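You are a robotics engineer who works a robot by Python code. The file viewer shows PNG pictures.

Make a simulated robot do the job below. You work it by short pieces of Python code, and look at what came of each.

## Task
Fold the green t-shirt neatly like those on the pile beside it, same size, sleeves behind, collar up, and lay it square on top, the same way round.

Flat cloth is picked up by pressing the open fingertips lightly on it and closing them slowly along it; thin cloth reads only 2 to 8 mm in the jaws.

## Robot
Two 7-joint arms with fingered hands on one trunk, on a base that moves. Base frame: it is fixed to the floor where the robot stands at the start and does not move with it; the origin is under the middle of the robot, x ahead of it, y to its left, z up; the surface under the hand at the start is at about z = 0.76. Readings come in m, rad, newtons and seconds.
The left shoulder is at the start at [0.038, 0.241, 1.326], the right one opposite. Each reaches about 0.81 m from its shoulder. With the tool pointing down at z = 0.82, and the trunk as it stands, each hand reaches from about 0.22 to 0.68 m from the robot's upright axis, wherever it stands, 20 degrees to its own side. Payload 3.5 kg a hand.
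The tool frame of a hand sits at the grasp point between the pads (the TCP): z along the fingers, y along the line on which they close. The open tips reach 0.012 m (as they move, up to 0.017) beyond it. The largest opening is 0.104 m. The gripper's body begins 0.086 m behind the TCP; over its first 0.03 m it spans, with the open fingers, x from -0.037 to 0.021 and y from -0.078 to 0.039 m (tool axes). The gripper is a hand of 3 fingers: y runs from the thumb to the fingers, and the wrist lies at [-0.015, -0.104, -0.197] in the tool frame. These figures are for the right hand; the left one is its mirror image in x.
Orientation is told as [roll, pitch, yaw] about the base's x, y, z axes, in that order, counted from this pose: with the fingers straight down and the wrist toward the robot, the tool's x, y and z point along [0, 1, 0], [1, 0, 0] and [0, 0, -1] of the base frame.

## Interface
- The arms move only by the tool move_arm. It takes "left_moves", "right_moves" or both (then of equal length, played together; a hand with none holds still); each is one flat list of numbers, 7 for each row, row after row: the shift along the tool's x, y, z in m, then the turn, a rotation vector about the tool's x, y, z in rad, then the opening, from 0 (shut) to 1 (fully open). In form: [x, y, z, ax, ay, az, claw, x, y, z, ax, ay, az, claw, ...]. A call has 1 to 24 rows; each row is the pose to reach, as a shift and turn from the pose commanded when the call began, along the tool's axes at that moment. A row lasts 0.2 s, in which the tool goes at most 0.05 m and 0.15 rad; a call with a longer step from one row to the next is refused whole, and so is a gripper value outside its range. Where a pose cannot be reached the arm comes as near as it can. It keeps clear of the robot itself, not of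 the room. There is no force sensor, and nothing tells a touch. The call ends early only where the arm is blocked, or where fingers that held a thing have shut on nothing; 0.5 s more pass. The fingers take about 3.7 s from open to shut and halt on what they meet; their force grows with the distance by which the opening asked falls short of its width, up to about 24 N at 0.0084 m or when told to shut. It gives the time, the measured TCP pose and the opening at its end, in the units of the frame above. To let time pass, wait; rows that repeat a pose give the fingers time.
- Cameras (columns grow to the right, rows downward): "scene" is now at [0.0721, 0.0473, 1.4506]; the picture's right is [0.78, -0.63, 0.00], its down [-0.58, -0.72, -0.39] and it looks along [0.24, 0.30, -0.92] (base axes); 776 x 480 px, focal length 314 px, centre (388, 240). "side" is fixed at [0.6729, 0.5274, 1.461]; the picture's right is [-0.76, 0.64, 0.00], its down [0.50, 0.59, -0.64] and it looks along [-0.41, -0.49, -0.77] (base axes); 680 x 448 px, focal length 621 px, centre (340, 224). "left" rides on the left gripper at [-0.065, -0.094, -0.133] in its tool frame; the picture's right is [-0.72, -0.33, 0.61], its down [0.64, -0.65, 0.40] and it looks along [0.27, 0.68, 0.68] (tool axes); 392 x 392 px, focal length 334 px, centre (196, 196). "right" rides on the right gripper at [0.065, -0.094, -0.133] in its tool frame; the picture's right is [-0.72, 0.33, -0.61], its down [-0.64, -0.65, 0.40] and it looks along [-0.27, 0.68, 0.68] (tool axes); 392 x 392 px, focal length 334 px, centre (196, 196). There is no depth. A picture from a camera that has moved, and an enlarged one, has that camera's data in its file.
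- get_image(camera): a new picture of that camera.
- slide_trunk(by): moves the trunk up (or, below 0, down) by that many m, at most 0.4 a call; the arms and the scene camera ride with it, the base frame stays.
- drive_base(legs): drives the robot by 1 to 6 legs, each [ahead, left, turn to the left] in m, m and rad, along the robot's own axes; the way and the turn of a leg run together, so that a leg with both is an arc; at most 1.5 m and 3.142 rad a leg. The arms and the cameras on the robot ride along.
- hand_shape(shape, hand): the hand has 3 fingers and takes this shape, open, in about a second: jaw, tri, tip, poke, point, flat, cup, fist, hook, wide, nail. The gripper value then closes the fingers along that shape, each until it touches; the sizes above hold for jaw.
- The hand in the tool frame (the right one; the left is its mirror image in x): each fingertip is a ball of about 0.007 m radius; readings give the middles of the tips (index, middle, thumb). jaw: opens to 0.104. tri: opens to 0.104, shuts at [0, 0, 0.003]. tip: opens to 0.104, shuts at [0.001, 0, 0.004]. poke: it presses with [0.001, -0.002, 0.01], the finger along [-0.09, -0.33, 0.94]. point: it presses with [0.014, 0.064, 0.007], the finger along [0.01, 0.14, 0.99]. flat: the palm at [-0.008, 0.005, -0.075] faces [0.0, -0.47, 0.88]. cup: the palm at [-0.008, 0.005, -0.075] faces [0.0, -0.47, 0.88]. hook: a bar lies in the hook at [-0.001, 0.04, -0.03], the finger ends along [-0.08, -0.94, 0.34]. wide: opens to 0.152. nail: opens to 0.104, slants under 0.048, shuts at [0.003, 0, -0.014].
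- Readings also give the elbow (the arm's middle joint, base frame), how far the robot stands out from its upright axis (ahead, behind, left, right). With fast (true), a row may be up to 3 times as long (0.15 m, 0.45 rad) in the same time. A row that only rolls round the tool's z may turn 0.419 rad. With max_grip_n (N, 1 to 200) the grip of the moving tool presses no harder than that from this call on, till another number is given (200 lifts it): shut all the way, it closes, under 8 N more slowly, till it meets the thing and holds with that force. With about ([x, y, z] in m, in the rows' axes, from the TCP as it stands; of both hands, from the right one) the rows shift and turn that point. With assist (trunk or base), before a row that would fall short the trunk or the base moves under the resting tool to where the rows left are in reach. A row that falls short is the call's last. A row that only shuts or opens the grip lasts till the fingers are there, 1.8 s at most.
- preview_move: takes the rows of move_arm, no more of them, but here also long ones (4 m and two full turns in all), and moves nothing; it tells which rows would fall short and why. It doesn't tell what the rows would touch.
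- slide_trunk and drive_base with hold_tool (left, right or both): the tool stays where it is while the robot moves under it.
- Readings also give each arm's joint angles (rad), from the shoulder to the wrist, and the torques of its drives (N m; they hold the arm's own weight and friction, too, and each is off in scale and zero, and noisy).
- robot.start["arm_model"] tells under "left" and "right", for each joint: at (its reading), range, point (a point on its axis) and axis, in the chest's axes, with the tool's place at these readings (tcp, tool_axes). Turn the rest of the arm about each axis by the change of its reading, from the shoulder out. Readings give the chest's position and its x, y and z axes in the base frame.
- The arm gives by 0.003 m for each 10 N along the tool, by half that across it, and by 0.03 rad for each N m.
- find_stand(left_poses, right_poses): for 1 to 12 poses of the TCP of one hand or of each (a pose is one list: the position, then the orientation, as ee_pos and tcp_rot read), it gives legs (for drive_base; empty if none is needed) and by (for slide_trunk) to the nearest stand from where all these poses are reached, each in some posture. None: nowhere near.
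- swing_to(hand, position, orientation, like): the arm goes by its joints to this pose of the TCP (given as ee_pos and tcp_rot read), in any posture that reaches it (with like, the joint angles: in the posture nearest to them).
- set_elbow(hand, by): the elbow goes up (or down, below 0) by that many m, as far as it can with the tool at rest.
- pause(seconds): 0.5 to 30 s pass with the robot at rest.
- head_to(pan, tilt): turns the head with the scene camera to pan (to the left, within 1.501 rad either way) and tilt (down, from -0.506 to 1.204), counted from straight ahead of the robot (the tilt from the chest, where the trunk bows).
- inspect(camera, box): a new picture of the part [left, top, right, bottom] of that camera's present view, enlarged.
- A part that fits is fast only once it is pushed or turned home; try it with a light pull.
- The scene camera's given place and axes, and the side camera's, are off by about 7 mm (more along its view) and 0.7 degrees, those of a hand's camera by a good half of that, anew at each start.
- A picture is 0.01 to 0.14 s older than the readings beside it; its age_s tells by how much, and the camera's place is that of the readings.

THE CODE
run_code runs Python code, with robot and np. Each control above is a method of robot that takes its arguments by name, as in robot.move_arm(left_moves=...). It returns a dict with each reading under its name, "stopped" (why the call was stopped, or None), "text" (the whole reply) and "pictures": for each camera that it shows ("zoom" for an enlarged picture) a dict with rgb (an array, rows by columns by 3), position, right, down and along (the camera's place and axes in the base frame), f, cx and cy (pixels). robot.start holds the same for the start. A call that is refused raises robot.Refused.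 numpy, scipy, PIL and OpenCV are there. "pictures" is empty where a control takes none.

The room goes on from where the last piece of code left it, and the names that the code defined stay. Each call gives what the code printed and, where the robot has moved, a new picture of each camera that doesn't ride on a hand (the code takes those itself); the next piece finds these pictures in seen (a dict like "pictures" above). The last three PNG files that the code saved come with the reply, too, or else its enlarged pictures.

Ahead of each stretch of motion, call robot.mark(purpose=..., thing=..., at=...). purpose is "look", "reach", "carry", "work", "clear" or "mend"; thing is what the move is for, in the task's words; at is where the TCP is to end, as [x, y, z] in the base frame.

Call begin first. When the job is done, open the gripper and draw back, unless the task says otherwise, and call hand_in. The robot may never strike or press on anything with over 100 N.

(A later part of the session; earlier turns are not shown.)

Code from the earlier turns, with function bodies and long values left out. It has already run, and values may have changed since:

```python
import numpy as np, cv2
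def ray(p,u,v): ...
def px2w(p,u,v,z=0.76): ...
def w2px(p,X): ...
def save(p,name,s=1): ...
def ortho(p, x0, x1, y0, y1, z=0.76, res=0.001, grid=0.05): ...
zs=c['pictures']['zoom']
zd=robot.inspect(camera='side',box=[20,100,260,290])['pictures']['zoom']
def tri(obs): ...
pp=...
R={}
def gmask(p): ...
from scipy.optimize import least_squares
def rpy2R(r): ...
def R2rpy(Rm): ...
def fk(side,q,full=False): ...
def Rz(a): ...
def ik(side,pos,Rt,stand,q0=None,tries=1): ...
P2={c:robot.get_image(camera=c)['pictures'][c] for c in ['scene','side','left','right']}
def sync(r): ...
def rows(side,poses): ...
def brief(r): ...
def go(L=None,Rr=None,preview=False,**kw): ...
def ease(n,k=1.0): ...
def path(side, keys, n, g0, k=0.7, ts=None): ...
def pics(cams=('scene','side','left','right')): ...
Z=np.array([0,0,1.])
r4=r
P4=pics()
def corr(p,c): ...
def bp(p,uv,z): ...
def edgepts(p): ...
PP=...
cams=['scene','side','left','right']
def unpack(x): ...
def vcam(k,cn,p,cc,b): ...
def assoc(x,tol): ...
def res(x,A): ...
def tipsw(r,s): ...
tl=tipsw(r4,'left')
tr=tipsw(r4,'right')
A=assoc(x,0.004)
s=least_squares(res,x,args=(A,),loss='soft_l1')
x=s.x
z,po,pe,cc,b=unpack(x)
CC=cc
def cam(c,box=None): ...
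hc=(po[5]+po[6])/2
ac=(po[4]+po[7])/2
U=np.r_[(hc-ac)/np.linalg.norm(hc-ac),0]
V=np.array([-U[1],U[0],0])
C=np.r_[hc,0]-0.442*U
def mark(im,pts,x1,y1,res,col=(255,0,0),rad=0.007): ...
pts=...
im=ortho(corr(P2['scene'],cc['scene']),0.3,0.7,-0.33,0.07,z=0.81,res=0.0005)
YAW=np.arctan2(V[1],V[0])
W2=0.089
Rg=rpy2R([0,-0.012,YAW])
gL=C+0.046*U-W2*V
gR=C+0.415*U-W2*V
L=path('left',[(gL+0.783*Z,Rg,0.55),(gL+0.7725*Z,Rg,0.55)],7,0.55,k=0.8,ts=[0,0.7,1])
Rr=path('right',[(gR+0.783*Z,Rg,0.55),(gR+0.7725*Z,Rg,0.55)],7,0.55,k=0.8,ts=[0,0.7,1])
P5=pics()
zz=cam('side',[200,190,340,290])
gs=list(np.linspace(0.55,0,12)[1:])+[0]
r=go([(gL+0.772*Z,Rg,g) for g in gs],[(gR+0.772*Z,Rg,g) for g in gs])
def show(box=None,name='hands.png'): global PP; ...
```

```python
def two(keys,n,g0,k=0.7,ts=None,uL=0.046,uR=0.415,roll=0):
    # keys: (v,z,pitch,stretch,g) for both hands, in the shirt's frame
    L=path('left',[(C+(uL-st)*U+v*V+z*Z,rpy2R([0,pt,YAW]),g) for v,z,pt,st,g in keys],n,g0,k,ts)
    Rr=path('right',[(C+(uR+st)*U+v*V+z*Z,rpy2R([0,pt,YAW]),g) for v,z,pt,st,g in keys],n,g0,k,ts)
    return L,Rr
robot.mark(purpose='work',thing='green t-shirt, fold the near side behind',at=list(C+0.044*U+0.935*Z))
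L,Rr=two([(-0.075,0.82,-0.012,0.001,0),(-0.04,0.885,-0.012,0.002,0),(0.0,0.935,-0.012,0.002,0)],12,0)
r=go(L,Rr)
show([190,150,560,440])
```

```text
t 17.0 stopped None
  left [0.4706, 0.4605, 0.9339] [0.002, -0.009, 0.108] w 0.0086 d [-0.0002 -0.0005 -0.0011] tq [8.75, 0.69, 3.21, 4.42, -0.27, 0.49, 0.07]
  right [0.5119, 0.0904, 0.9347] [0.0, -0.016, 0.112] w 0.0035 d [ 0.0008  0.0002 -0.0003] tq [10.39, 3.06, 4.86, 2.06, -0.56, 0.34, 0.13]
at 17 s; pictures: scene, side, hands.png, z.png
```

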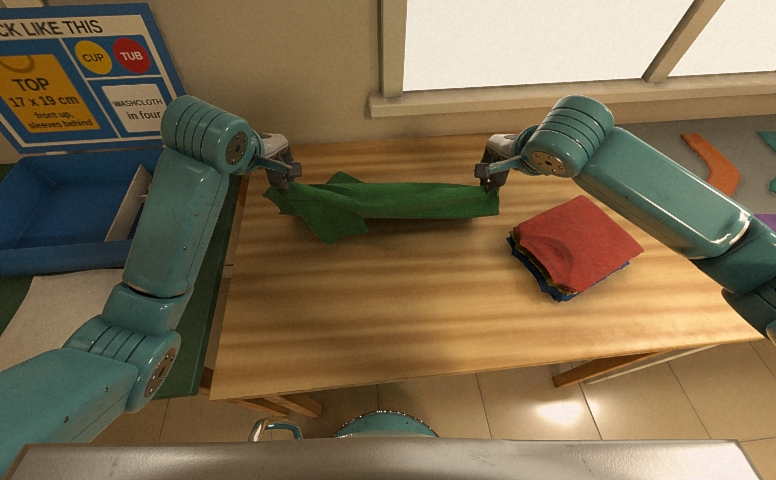

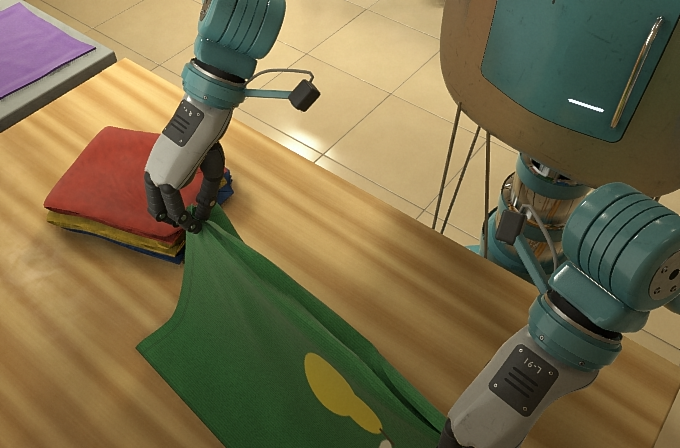

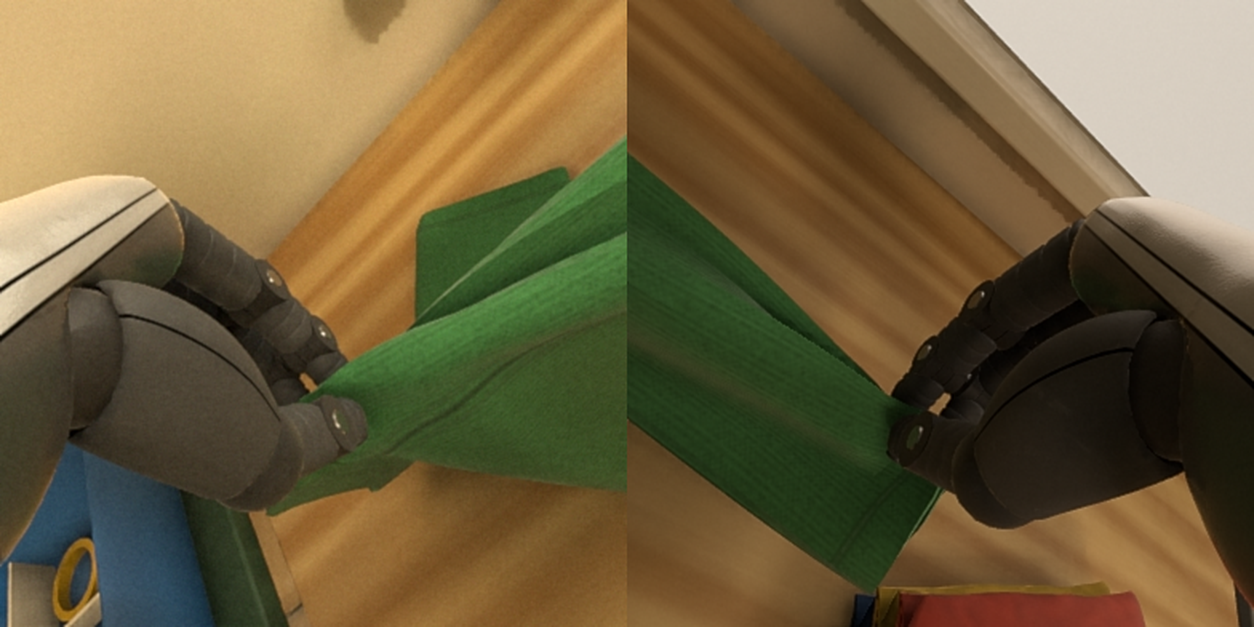

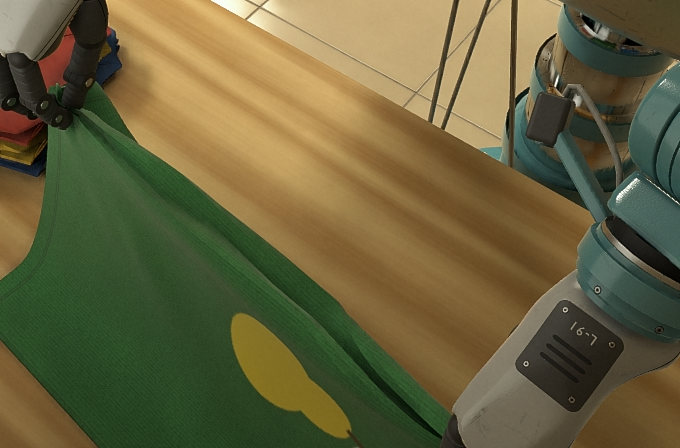

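```python
a=robot.inspect(camera='scene',box=[250,140,400,260])
a=robot.inspect(camera='scene',box=[410,150,530,240])
a=robot.inspect(camera='side',box=[120,180,290,370])
```

```text
at 17 s; pictures: 055_zoom.png, 056_zoom.png, 057_zoom.png
```

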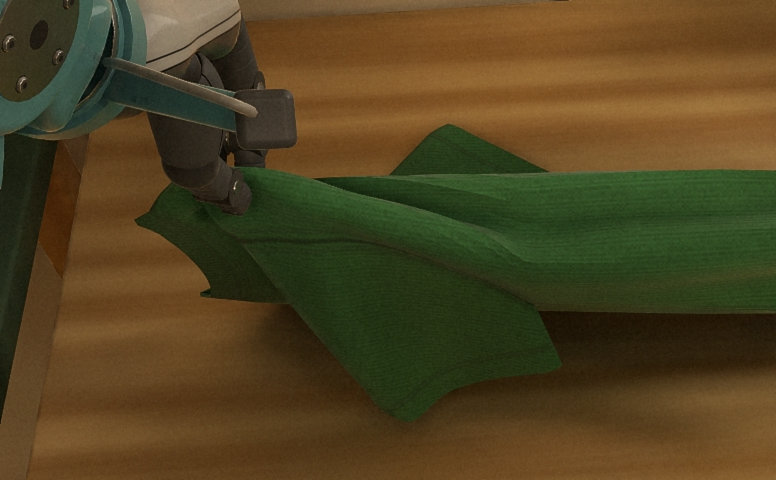

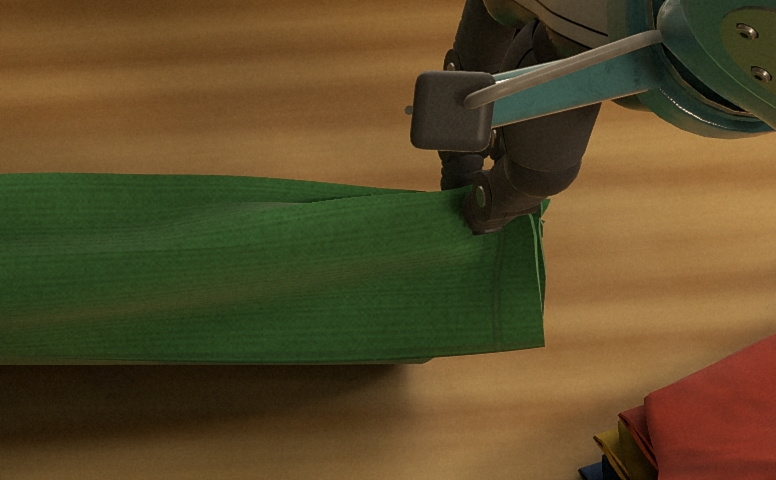

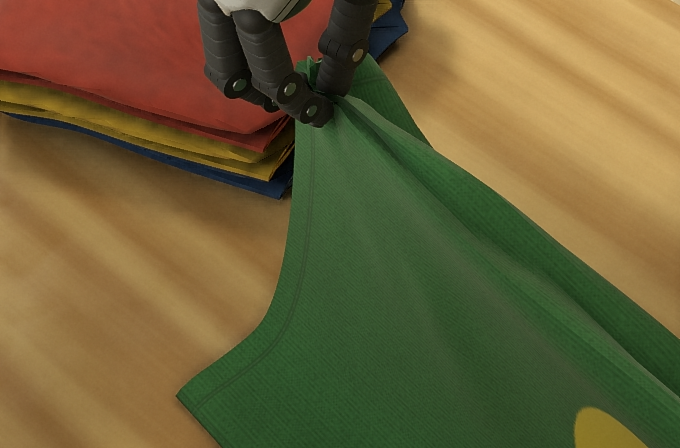

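```python
zs2=corr(robot.inspect(camera='scene',box=[410,150,530,240])['pictures']['zoom'],CC['scene'])
X,e=tri([(zs2,545,347),(PP['right'],157,369)]);print('flap corner',(X-C)@U,(X-C)@V,X[2],e)
L,Rr=two([(-0.03,0.912,-0.25,0.002,0),(-0.085,0.862,-0.52,0.002,0),(-0.135,0.812,-0.6,0.002,0),(-0.17,0.79,-0.6,0.002,0)],18,0,k=0.5)
go(L,Rr,preview=True)
```

```text
flap corner 0.44192469853233485 -0.035541923512116366 0.8989531335860803 [0.0005 0.0005]
every row is in reach
left fingertips at the last pose, as now bent (base frame): [[0.313, 0.437, 0.793], [0.31, 0.454, 0.793], [0.297, 0.439, 0.787]]
right fingertips at the last pose, as now bent (base frame): [[0.353, 0.079, 0.791], [0.352, 0.061, 0.791], [0.341, 0.073, 0.786]]
at 17 s; pictures: scene, side, 058_zoom.png
```

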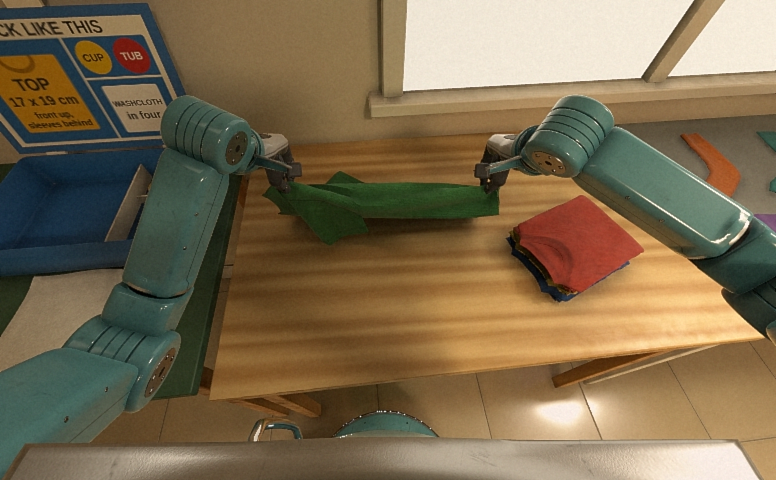

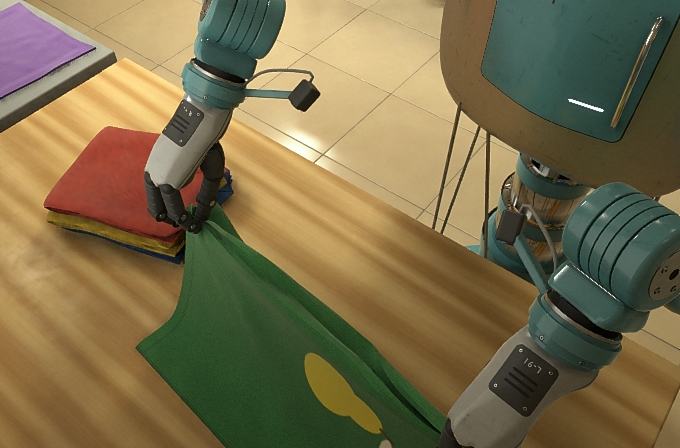

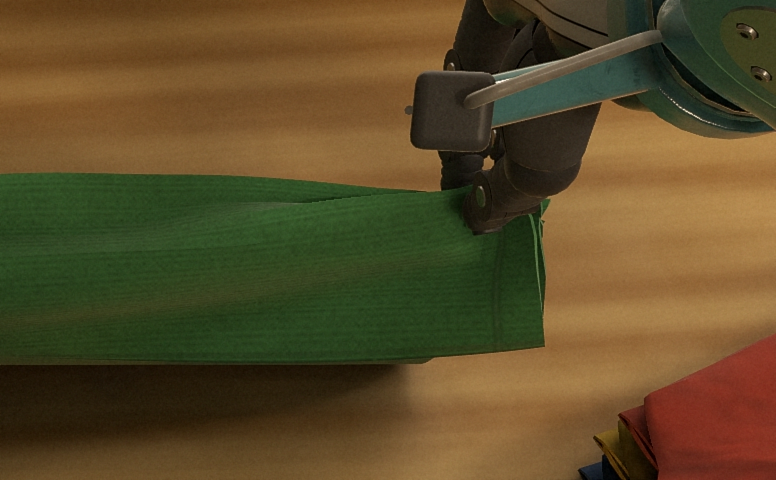

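```python
L,Rr=two([(-0.025,0.91,-0.3,0.002,0),(-0.075,0.855,-0.65,0.002,0),(-0.113,0.813,-0.75,0.002,0),(-0.143,0.798,-0.75,0.002,0),(-0.178,0.79,-0.75,0.002,0)],20,0,k=0.5)
pv=go(L,Rr,preview=True)
if 'every row is in reach' in pv['text']:
    robot.mark(purpose='work',thing='green t-shirt, fold the near side behind',at=list(L[-1][0]))
    r=go(L,Rr)
    show([230,180,560,440])
```

```text
every row is in reach
left fingertips at the last pose, as now bent (base frame): [[0.304, 0.436, 0.795], [0.302, 0.453, 0.794], [0.29, 0.438, 0.786]]
right fingertips at the last pose, as now bent (base frame): [[0.344, 0.078, 0.792], [0.344, 0.06, 0.792], [0.333, 0.072, 0.786]]
t 21.9 stopped None
  left [0.2934, 0.4413, 0.7892] [-0.004, -0.747, 0.108] w 0.0085 d [-0.0005 -0.0005 -0.0008] tq [-1.37, 1.27, 0.21, 5.63, -0.35, -0.39, 0.11]
  right [0.3357, 0.0705, 0.7893] [-0.005, -0.754, 0.113] w 0.0034 d [ 0.0016 -0.0005 -0.0007] tq [1.71, 4.68, 1.3, 3.92, -0.72, -0.45, 0.1]
at 22 s; pictures: scene, side, hands.png, z.png
```

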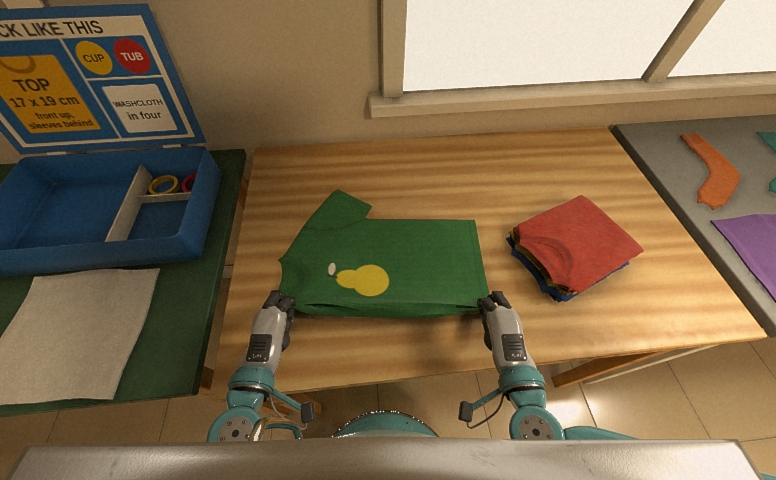

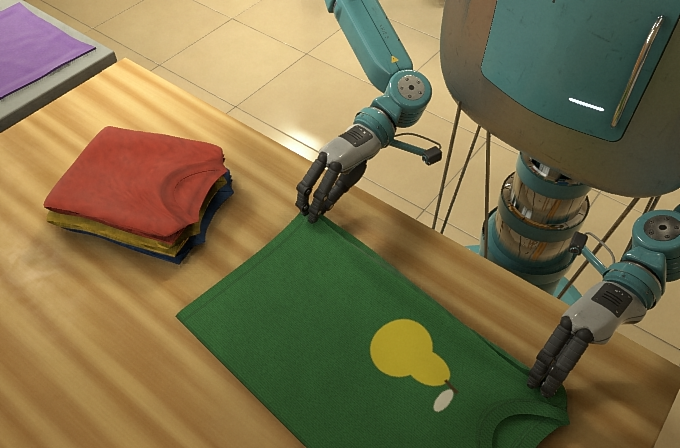

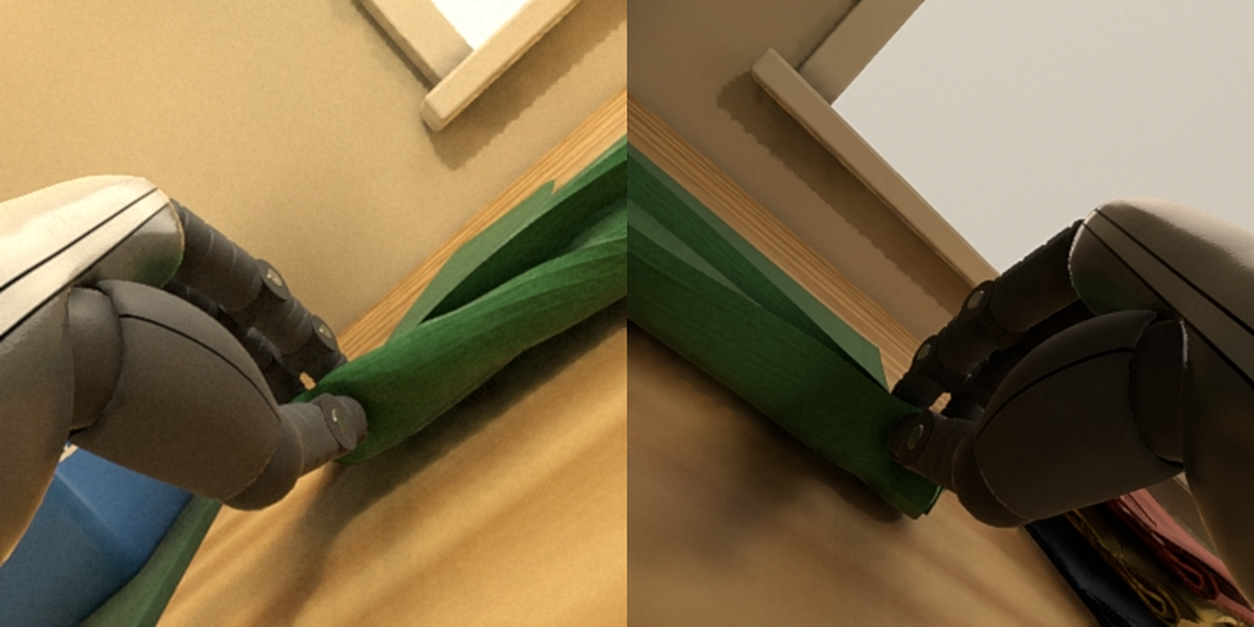

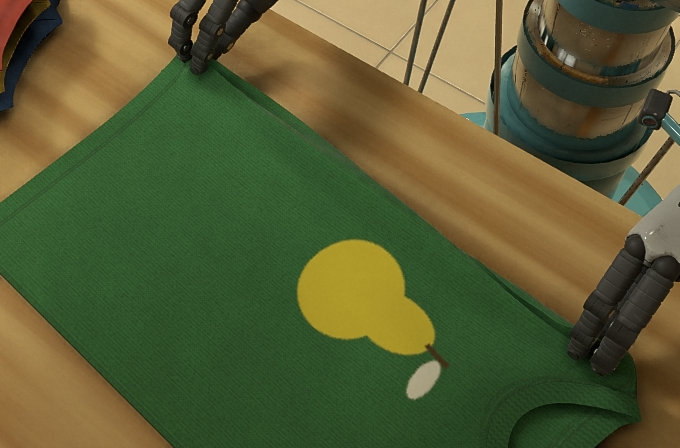

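```python
X=px2w(PP['right'],183,324,0.762);print('flap corner',(X-C)@U,(X-C)@V)
robot.mark(purpose='clear',thing='green t-shirt, near fold',at=list(C+0.044*U-0.22*V+0.83*Z))
L,Rr=two([(-0.179,0.789,-0.75,0.002,0.12),(-0.182,0.789,-0.75,0.002,0.24),(-0.215,0.795,-0.7,0.002,0.3),(-0.222,0.83,-0.5,0.002,0.4)],12,0.02,k=0.2,ts=[0,0.17,0.36,0.7,1])
r=go(L,Rr)
show([230,180,560,440])
```

```text
flap corner 0.44236297825209697 -0.16862948257428464
t 25.4 stopped None
  left [0.2494, 0.4362, 0.8299] [-0.005, -0.496, 0.105] w 0.0407 d [-0.0007 -0.0008 -0.0001] tq [-1.39, 1.7, 0.38, 5.51, -0.34, 0.45, 0.12]
  right [0.292, 0.0653, 0.8293] [-0.004, -0.506, 0.106] w 0.0411 d [ 0.0016 -0.0009 -0.0007] tq [1.03, 3.82, 1.07, 3.85, -0.82, -0.08, 0.15]
at 25 s; pictures: scene, side, hands.png, z.png
```

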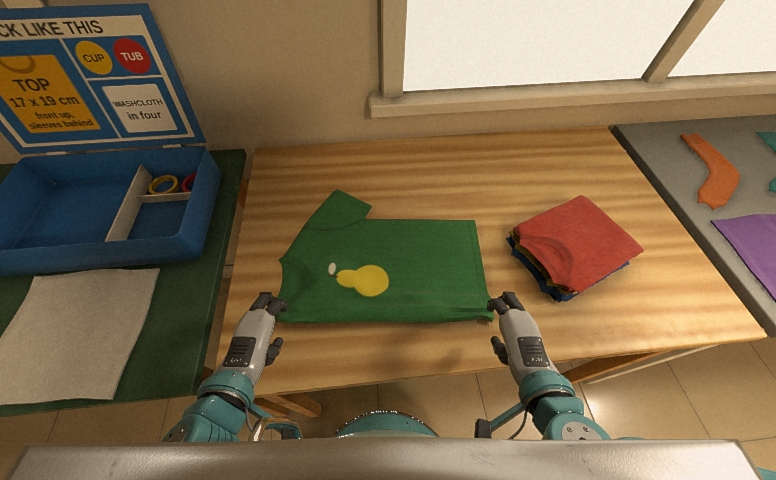

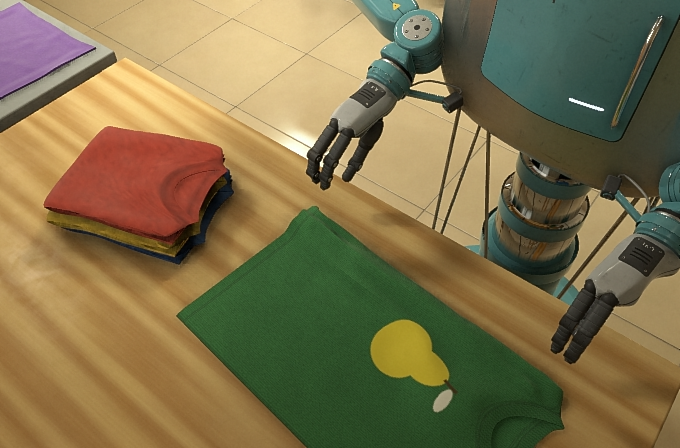

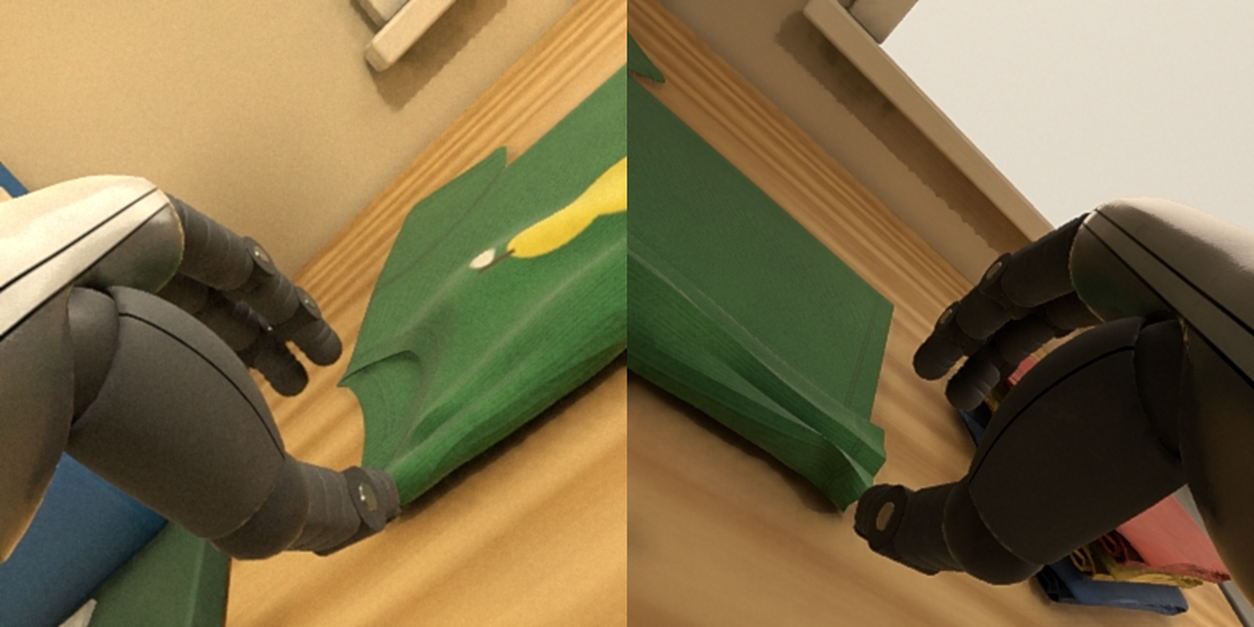

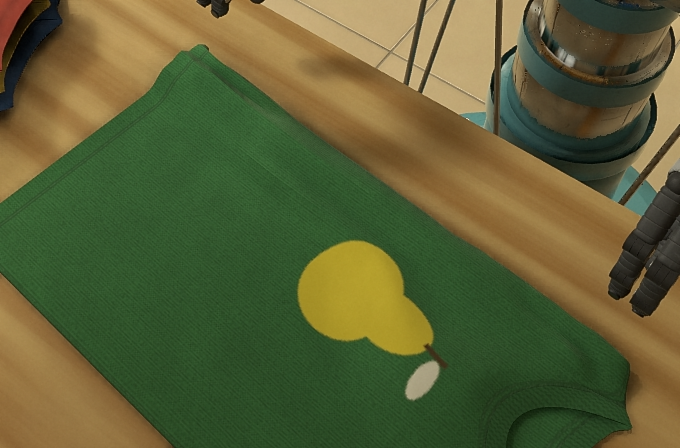

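```python
def orthoS(p,u0,u1,v0,v1,z=0.765,res=0.0006,grid=0.05,Cc=None,Uu=None):
    Cc=C if Cc is None else Cc;Uu=U if Uu is None else Uu;Vv=np.array([-Uu[1],Uu[0],0])
    us=np.arange(u0,u1,res);vs=np.arange(v1,v0,-res);Vg,Ug=np.meshgrid(vs,us,indexing='ij')
    Q=Cc+Ug[...,None]*Uu+Vg[...,None]*Vv+z*Z-np.array(p['position']);d=Q@p['along']
    u=p['cx']+p['f']*(Q@p['right'])/d;v=p['cy']+p['f']*(Q@p['down'])/d;u[d<=0]=-10
    im=cv2.remap(p['rgb'],u.astype(np.float32)-0.5,v.astype(np.float32)-0.5,cv2.INTER_CUBIC)
    im=np.clip(255*(im/255.)**0.75,0,255).astype(np.uint8);ov=im.copy()
    for a in np.arange(np.ceil(u0/grid)*grid,u1,grid):
        c_=int(round((a-u0)/res));cv2.line(ov,(c_,0),(c_,im.shape[0]),(255,255,255),1)
        for I in(im,ov):cv2.putText(I,'%.2f'%a,(c_+2,12),0,0.4,(255,255,255),1)
    for a in np.arange(np.ceil(v0/grid)*grid,v1,grid):
        r_=int(round((v1-a)/res));cv2.line(ov,(0,r_),(im.shape[1],r_),(255,255,255),1)
        for I in(im,ov):cv2.putText(I,'%.2f'%a,(2,r_-2),0,0.4,(255,255,255),1)
    return cv2.addWeighted(im,0.75,ov,0.25,0)
zs3=cam('scene',[260,170,520,340])
save(orthoS(zs3,-0.05,0.5,-0.25,0.2),'o1.png')
save(orthoS(PP['side'],-0.05,0.5,-0.25,0.2),'o2.png')
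a=cam('right',[80,220,200,340]);b_=cam('scene',[440,280,510,340]);c_=cam('side',[270,190,360,260])
def fit(p,h=420): return cv2.resize(np.clip(255*(p['rgb']/255.)**0.7,0,255).astype(np.uint8),(int(p['rgb'].shape[1]*h/p['rgb'].shape[0]),h),interpolation=cv2.INTER_CUBIC)
save(np.hstack([fit(a),fit(b_),fit(c_)]),'c.png')
```

```text
at 25 s; pictures: o1.png, o2.png, c.png
```

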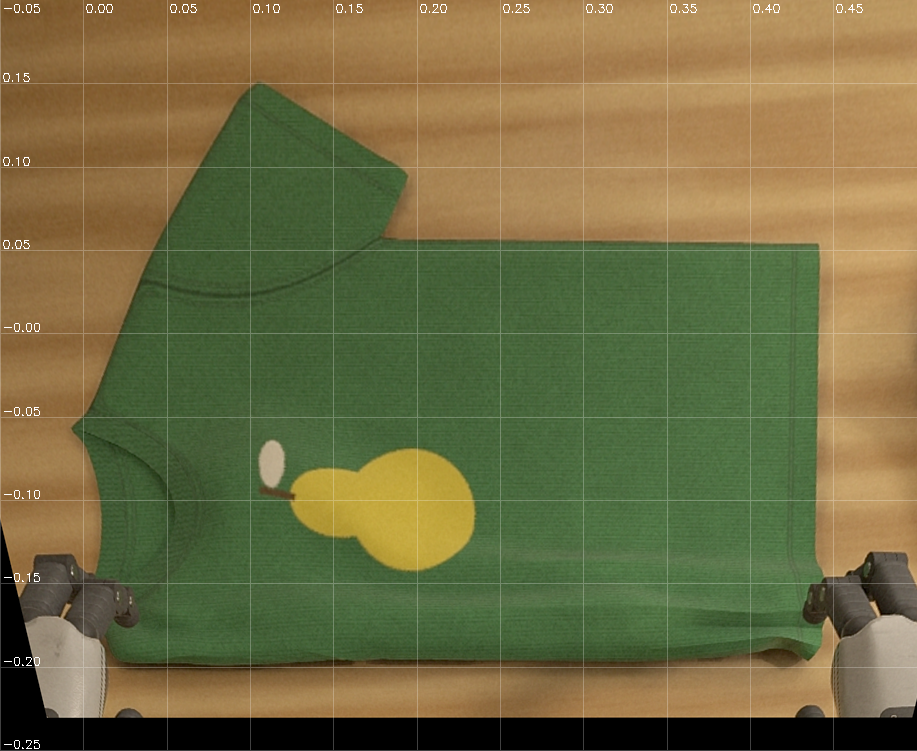

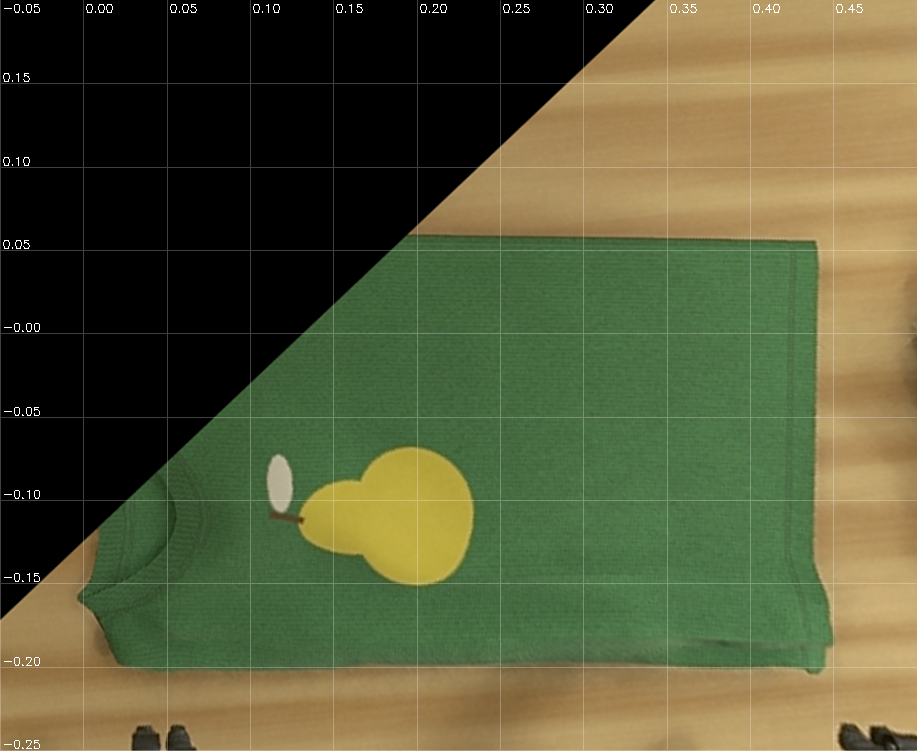

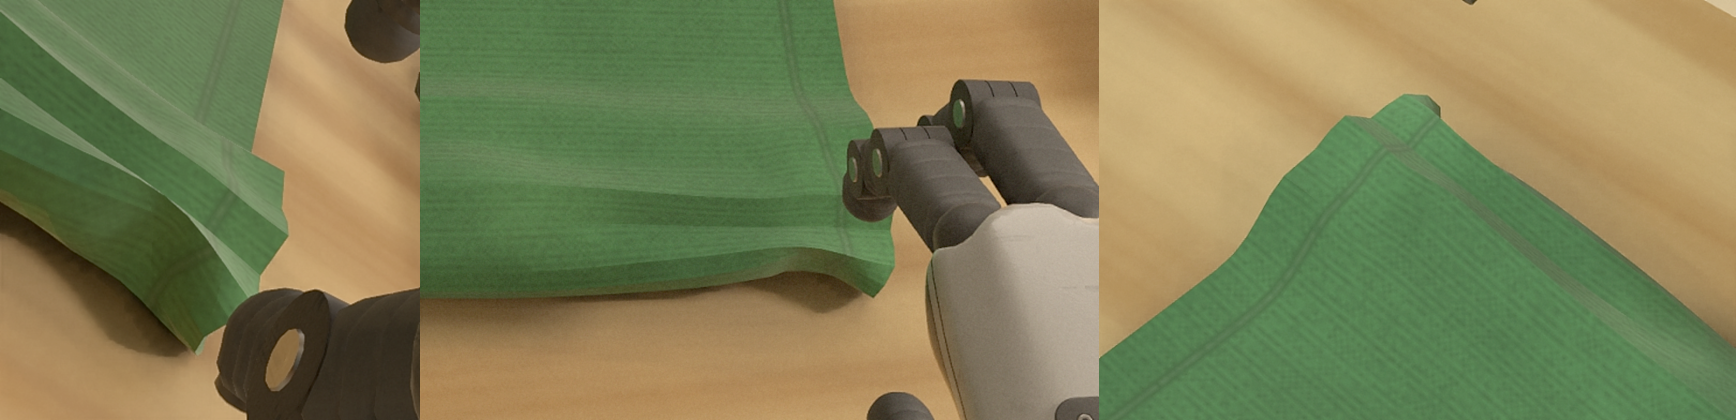

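```python
def orthoRaw(p,u0,u1,v0,v1,z,res,Cc=None,Uu=None):
    Cc=C if Cc is None else Cc;Uu=U if Uu is None else Uu;Vv=np.array([-Uu[1],Uu[0],0])
    us=np.arange(u0,u1,res);vs=np.arange(v1,v0,-res);Vg,Ug=np.meshgrid(vs,us,indexing='ij')
    Q=Cc+Ug[...,None]*Uu+Vg[...,None]*Vv+z*Z-np.array(p['position']);d=Q@p['along']
    u=p['cx']+p['f']*(Q@p['right'])/d;v=p['cy']+p['f']*(Q@p['down'])/d
    ok=(u>1)&(v>1)&(u<p['rgb'].shape[1]-1)&(v<p['rgb'].shape[0]-1)
    g=np.log(p['rgb'].astype(np.float32).mean(2)+5)
    return cv2.remap(g,u.astype(np.float32)-0.5,v.astype(np.float32)-0.5,cv2.INTER_CUBIC),ok
def avgcam(c,box,n=3):
    ps=[cam(c,box) for i in range(n)];q=dict(ps[0]);q['rgb']=np.mean([p['rgb'] for p in ps],0);return q
def stereo(p1,p2,u0,u1,v0,v1,zr,res=0.0005,win=12,**kw):
    sc=[]
    for z_ in zr:
        a,o1=orthoRaw(p1,u0,u1,v0,v1,z_,res,**kw);b,o2=orthoRaw(p2,u0,u1,v0,v1,z_,res,**kw)
        a=cv2.GaussianBlur(a,(0,0),1)-cv2.GaussianBlur(a,(0,0),4);b=cv2.GaussianBlur(b,(0,0),1)-cv2.GaussianBlur(b,(0,0),4)
        G=lambda x:cv2.GaussianBlur(x,(0,0),win)
        sc.append(G(a*b)/np.sqrt(G(a*a)*G(b*b)+1e-12)*(o1&o2))
    sc=np.array(sc);return np.array(zr)[sc.argmax(0)],sc.max(0)
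def hshow(h,s,lo,hi,th=0.25):
    im=cv2.applyColorMap(np.clip((h-lo)/(hi-lo)*255,0,255).astype(np.uint8),cv2.COLORMAP_JET)[...,::-1].copy();im[s<th]=0;return im
p1=avgcam('scene',[270,200,500,335]);p2=avgcam('side',[170,190,580,448])
h,s_=stereo(p1,p2,-0.03,0.47,-0.22,0.08,np.arange(0.755,0.795,0.0007))
save(hshow(h,s_,0.76,0.79),'h.png')
for v in np.arange(0.04,-0.2,-0.02): print('%.2f'%v,' '.join('%5.1f'%((h[int((0.08-v)/0.0005),int((u+0.03)/0.0005)]-0.76)*1000) if s_[int((0.08-v)/0.0005),int((u+0.03)/0.0005)]>0.25 else '    .' for u in np.arange(0.02,0.45,0.03)))
a=cam('left',[200,60,392,320]);save(fit(a,700),'l.png')
```

```text
0.04     .     .     .     .     .  16.7     .   4.8   4.8   5.5   5.5   2.7   2.7   2.7   2.0
0.02     .     .     .     .     .     .   4.1   4.1   4.1   4.8   4.8   4.8   4.8   4.8   2.7
0.00     .     .     .     .     .   4.1   4.1   4.1   4.1   4.8   4.8   4.8   4.8   4.8   2.0
-0.02     .     .     .     .   4.1   4.1   4.1   4.1   4.1   4.1   4.8   4.8   4.8   4.8   2.0
-0.04     .     .     .     .   4.1   4.1   4.1   4.1   4.1   4.1  -3.6   4.8   4.8   4.8   2.0
-0.06     .     .     .  14.6     .   4.1   4.1   4.1   4.1   4.1   4.1   4.8   4.8   4.8   1.3
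-0.08     .     .     .  16.7  16.0   6.9   4.1   4.1   4.1   4.1   4.1   4.8   4.8   4.8   2.0
-0.10     .   7.6     .  20.2  18.8  10.4     .   3.4   4.1   4.1   4.1   4.8   4.8   4.8   2.0
-0.12     .   5.5     .     .  15.3  16.0     .   4.1   4.1   4.1   4.1   4.8   4.8   4.8   1.3
-0.14   1.3   4.8  13.2  13.2  14.6  15.3  13.9  11.8   6.2   6.2     .     .     .     .     .
-0.16     .     .  12.5     .     .     .  13.2     .     .     .   0.6     .     .     .     .
-0.18     .  14.6  14.6     .  22.3   5.5   5.5   5.5   2.7     .   6.9     .  30.7  30.0     .
at 25 s; pictures: h.png, l.png
```

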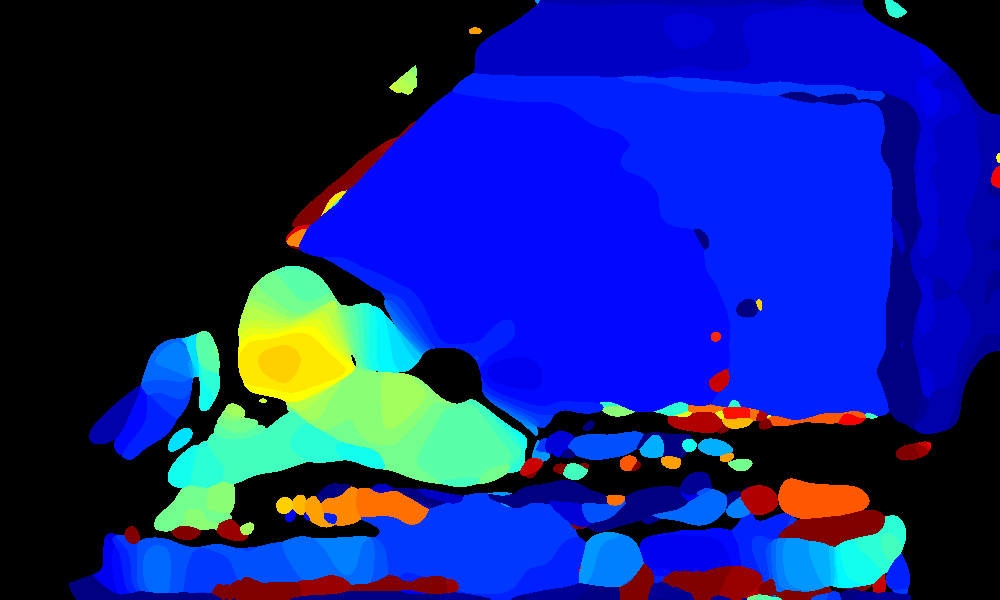

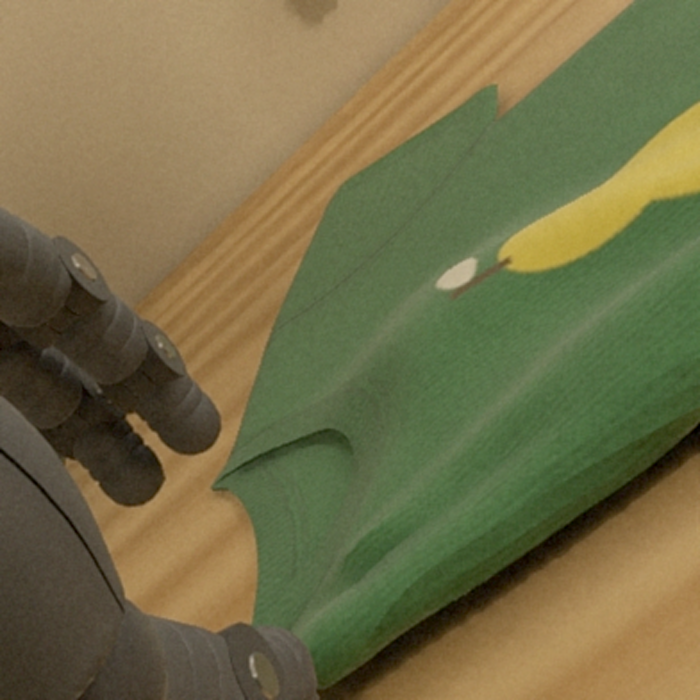

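```python
def S(u,v,z): return C+u*U+v*V+z*Z
uL,uR=0.048,0.415;vL,vR=-0.019,-0.023
def Rl(pt,roll=0,dy=0): return rpy2R([roll,pt,YAW+dy])
L=path('left',[(S(uL,-0.13,0.835),Rl(-0.25),0.4),(S(uL,vL-0.012,0.805),Rl(-0.03),0.4),(S(uL,vL,0.782),Rl(-0.012),0.4),(S(uL,vL,0.7722),Rl(-0.012),0.4)],15,0.4,k=0.7,ts=[0,0.33,0.66,0.85,1])
Rr=path('right',[(S(uR,-0.13,0.835),Rl(-0.25),0.4),(S(uR,vR-0.012,0.805),Rl(-0.03),0.4),(S(uR,vR,0.782),Rl(-0.008),0.4),(S(uR,vR,0.7722),Rl(-0.008),0.4)],15,0.4,k=0.7,ts=[0,0.33,0.66,0.85,1])
# reach of the later, leaning poses
CH_Rn=np.array(r['chest axes']).T;CH_Pn=np.array(r['chest position']);bx,by,bh=r['robot x, y, heading']
CH_R=Rz(-bh)@CH_Rn;CH_P=Rz(-bh)@(CH_Pn-np.array([bx,by,0]));ST=(bx,by,bh,0)
for s_,u in[('left',uL),('right',uR)]:
    for v,z_,pt in[(-0.21,0.935,0.2),(-0.21,0.935,0.4),(-0.15,0.905,0.5),(-0.1,0.86,0.65),(-0.04,0.79,0.75)]:
        q,e,er,mg,el=ik(s_,S(u,v,z_),Rl(pt),ST,q0=r[s_+'_joint angles'],tries=3);print(s_,v,z_,pt,np.round(q,2),round(e,4),round(er,3),round(mg,2),el)
pv=go(L,Rr,preview=True)
```

```text
left -0.21 0.935 0.2 [ 1.48  0.95 -1.72  2.51  0.81 -1.5   1.62] 0.0102 0.021 0.0 [0.1588 0.7139 1.1803]
left -0.21 0.935 0.4 [ 1.45  0.95 -1.61  2.42  1.06 -1.5   1.49] 0.0001 0.0 0.09 [0.1586 0.7138 1.1788]
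left -0.15 0.905 0.5 [ 1.3   0.84 -1.46  2.07  1.13 -1.49  1.22] 0.0 0.0 0.44 [0.175  0.6929 1.1455]
left -0.1 0.86 0.65 [ 1.37  0.67 -1.61  1.63  1.31 -1.36  0.99] 0.0 0.0 0.64 [0.2128 0.6566 1.1458]
left -0.04 0.79 0.75 [ 1.1   0.34 -1.2   0.95  1.09 -1.47  0.55] 0.0 0.0 0.54 [0.2328 0.5682 1.0733]
right -0.21 0.935 0.2 [ 1.34  0.99 -1.58  2.51  0.8  -1.54  1.54] 0.0124 0.025 0.0 [ 0.2509 -0.2267  1.1616]
right -0.21 0.935 0.4 [ 1.5   0.98 -1.67  2.43  1.07 -1.47  1.5 ] 0.0001 0.0 0.08 [ 0.2594 -0.2246  1.188 ]
right -0.15 0.905 0.5 [ 1.44  0.87 -1.63  2.08  1.18 -1.39  1.26] 0.0 0.0 0.43 [ 0.2778 -0.2005  1.1722]
right -0.1 0.86 0.65 [ 1.36  0.7  -1.6   1.65  1.31 -1.36  0.98] 0.0 0.0 0.65 [ 0.3002 -0.1573  1.1461]
right -0.04 0.79 0.75 [ 1.22  0.39 -1.47  0.97  1.32 -1.35  0.59] 0.0 0.0 0.66 [ 0.3145 -0.0727  1.0984]
every row is in reach
left fingertips at the last pose, as now bent (base frame): [[0.479, 0.451, 0.767], [0.478, 0.467, 0.767], [0.423, 0.451, 0.768]]
right fingertips at the last pose, as now bent (base frame): [[0.517, 0.098, 0.768], [0.518, 0.081, 0.768], [0.462, 0.086, 0.769]]
at 25 s; pictures: scene, side
```

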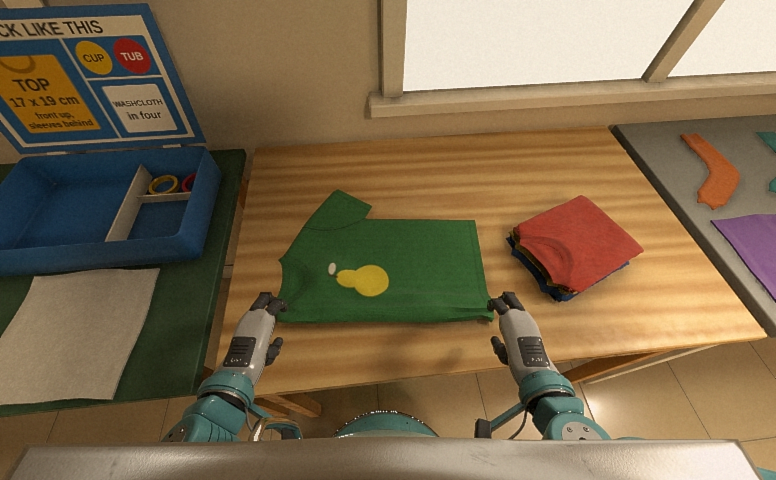

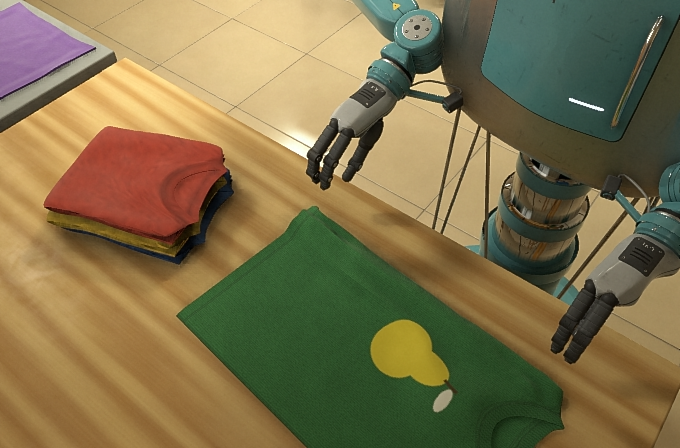

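```python
def pvw(KL,KR):
    r_=robot.preview_move(left_moves=rows('left',KL),right_moves=rows('right',KR));print(r_['text'][:900]);return r_
seq=[(-0.13,0.835,-0.25),(-0.02,0.8,0),(-0.02,0.772,0),(-0.045,0.772,0),(-0.07,0.83,0.1),(-0.13,0.895,0.25),(-0.18,0.925,0.35),(-0.205,0.935,0.4),(-0.17,0.925,0.5),(-0.12,0.88,0.62),(-0.08,0.83,0.72),(-0.04,0.79,0.75),(0.0,0.795,0.7),(0.005,0.83,0.45)]
_=pvw([(S(uL,v,z_),Rl(pt),0.4) for v,z_,pt in seq],[(S(uR,v,min(z_,0.91)),Rl(pt),0.4) for v,z_,pt in seq])
```

```text
every row is in reach
left fingertips at the last pose, as now bent (base frame): [[0.499, 0.453, 0.813], [0.497, 0.47, 0.813], [0.449, 0.453, 0.839]]
right fingertips at the last pose, as now bent (base frame): [[0.54, 0.1, 0.814], [0.541, 0.083, 0.815], [0.491, 0.089, 0.839]]
at 25 s; pictures: scene, side
```

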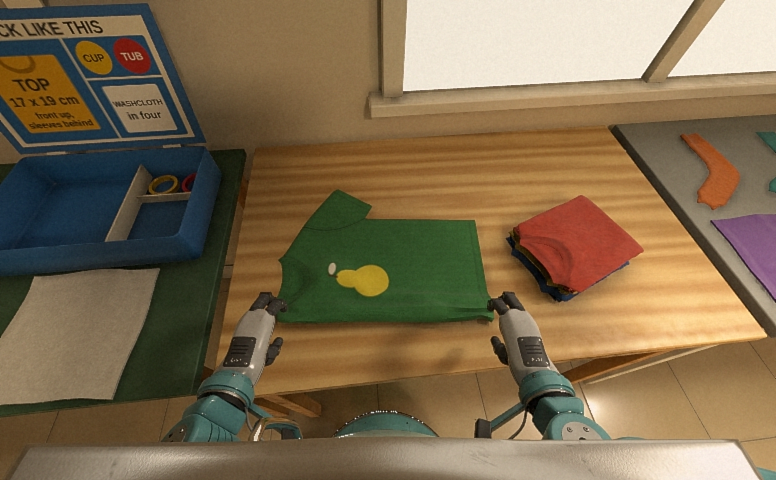

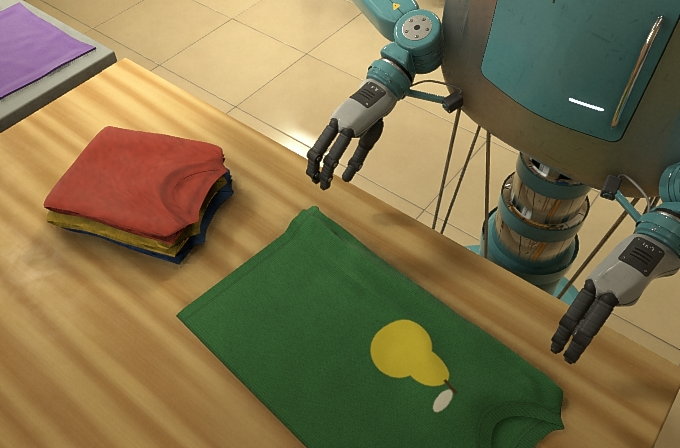

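```python
robot.mark(purpose='reach',thing='green t-shirt, far fold line at shoulder and hem',at=list(L[-1][0]))
r=go(L,Rr)
print(tipsw(r,'left'),tipsw(r,'right'))
show()
```

```text
t 28.9 stopped None
  left [0.4525, 0.4537, 0.7734] [0.0, -0.012, 0.108] w 0.0419 d [ 0.0001 -0.0013  0.0012] tq [6.1, 0.83, 1.98, 3.88, 0.07, 0.12, -0.03]
  right [0.4901, 0.0893, 0.7737] [-0.003, -0.009, 0.108] w 0.0416 d [ 0.0021 -0.0004  0.0015] tq [8.33, 2.31, 2.9, 2.54, -0.04, 0.16, 0.09]
[[0.4801 0.4507 0.7701]
 [0.4792 0.4676 0.7694]
 [0.4237 0.4508 0.7704]] [[0.5167 0.0984 0.7698]
 [0.5182 0.0816 0.7697]
 [0.4625 0.0863 0.7706]]
at 29 s; pictures: scene, side, hands.png
```

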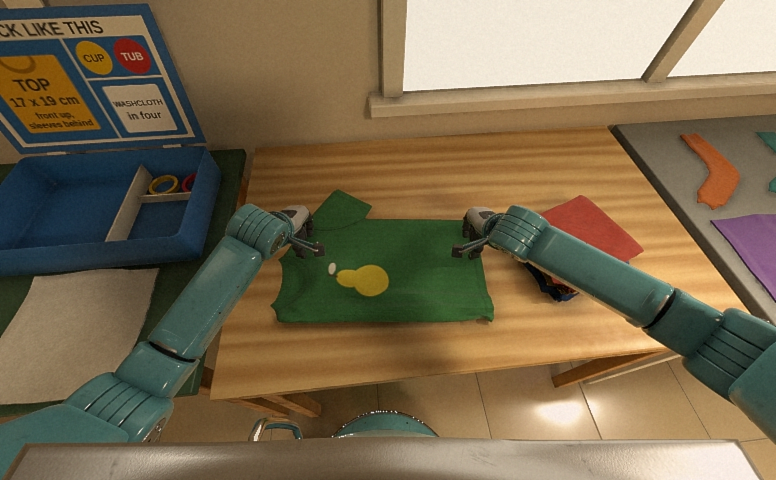

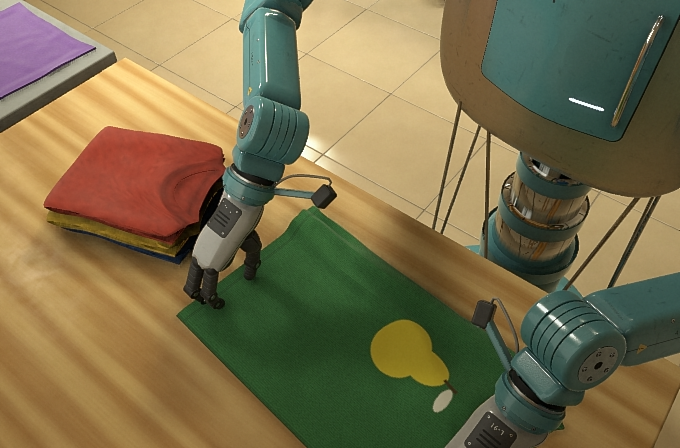

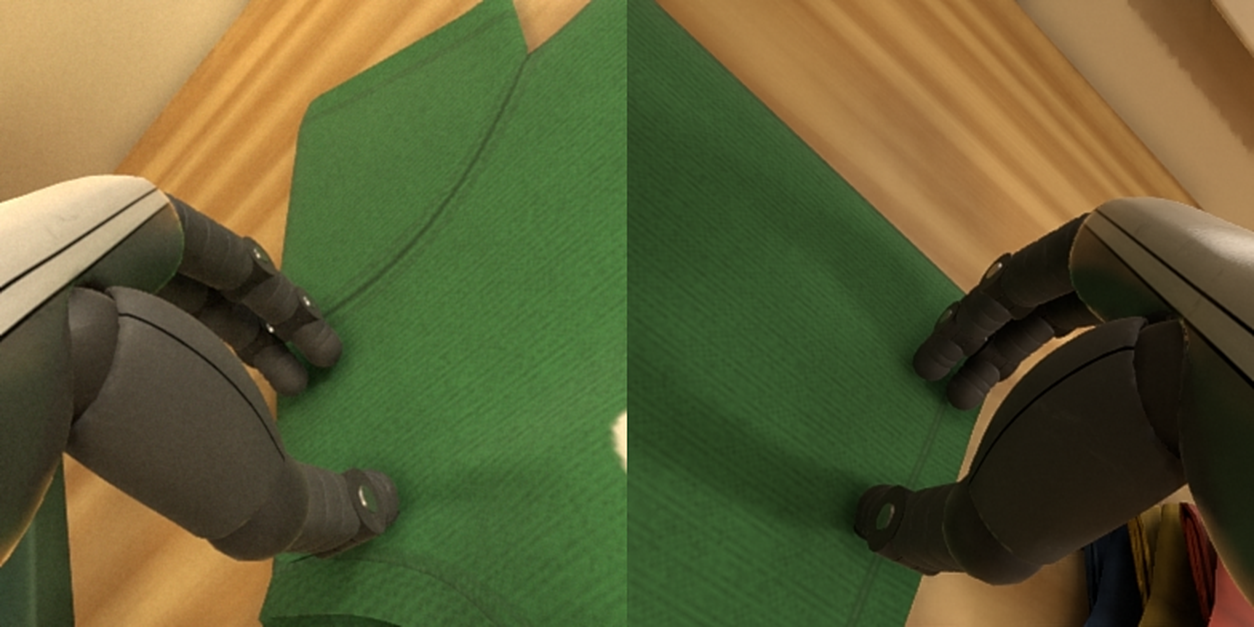

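```python
robot.mark(purpose='work',thing='green t-shirt, pinch the far fold line',at=list(S(uL,vL-0.02,0.772)))
gs=list(np.linspace(0.4,0,9)[1:])+[0]
r=go([(S(uL,vL-0.05*(0.4-g),0.772),Rl(-0.012),g) for g in gs],[(S(uR,vR-0.05*(0.4-g),0.772),Rl(-0.008),g) for g in gs])
show([170,200,340,330])
```

```text
t 31.1 stopped None
  left [0.4325, 0.4514, 0.7729] [-0.002, -0.016, 0.107] w 0.009 d [ 0.     -0.0014  0.0009] tq [4.67, 2.92, 2.47, 3.83, -0.21, -0.13, -0.13]
  right [0.47, 0.0868, 0.7732] [-0.002, -0.012, 0.108] w 0.0085 d [ 0.0019 -0.0007  0.0012] tq [7.2, 2.74, 2.75, 2.5, 0.02, 0.01, 0.05]
at 31 s; pictures: scene, side, hands.png, z.png
```

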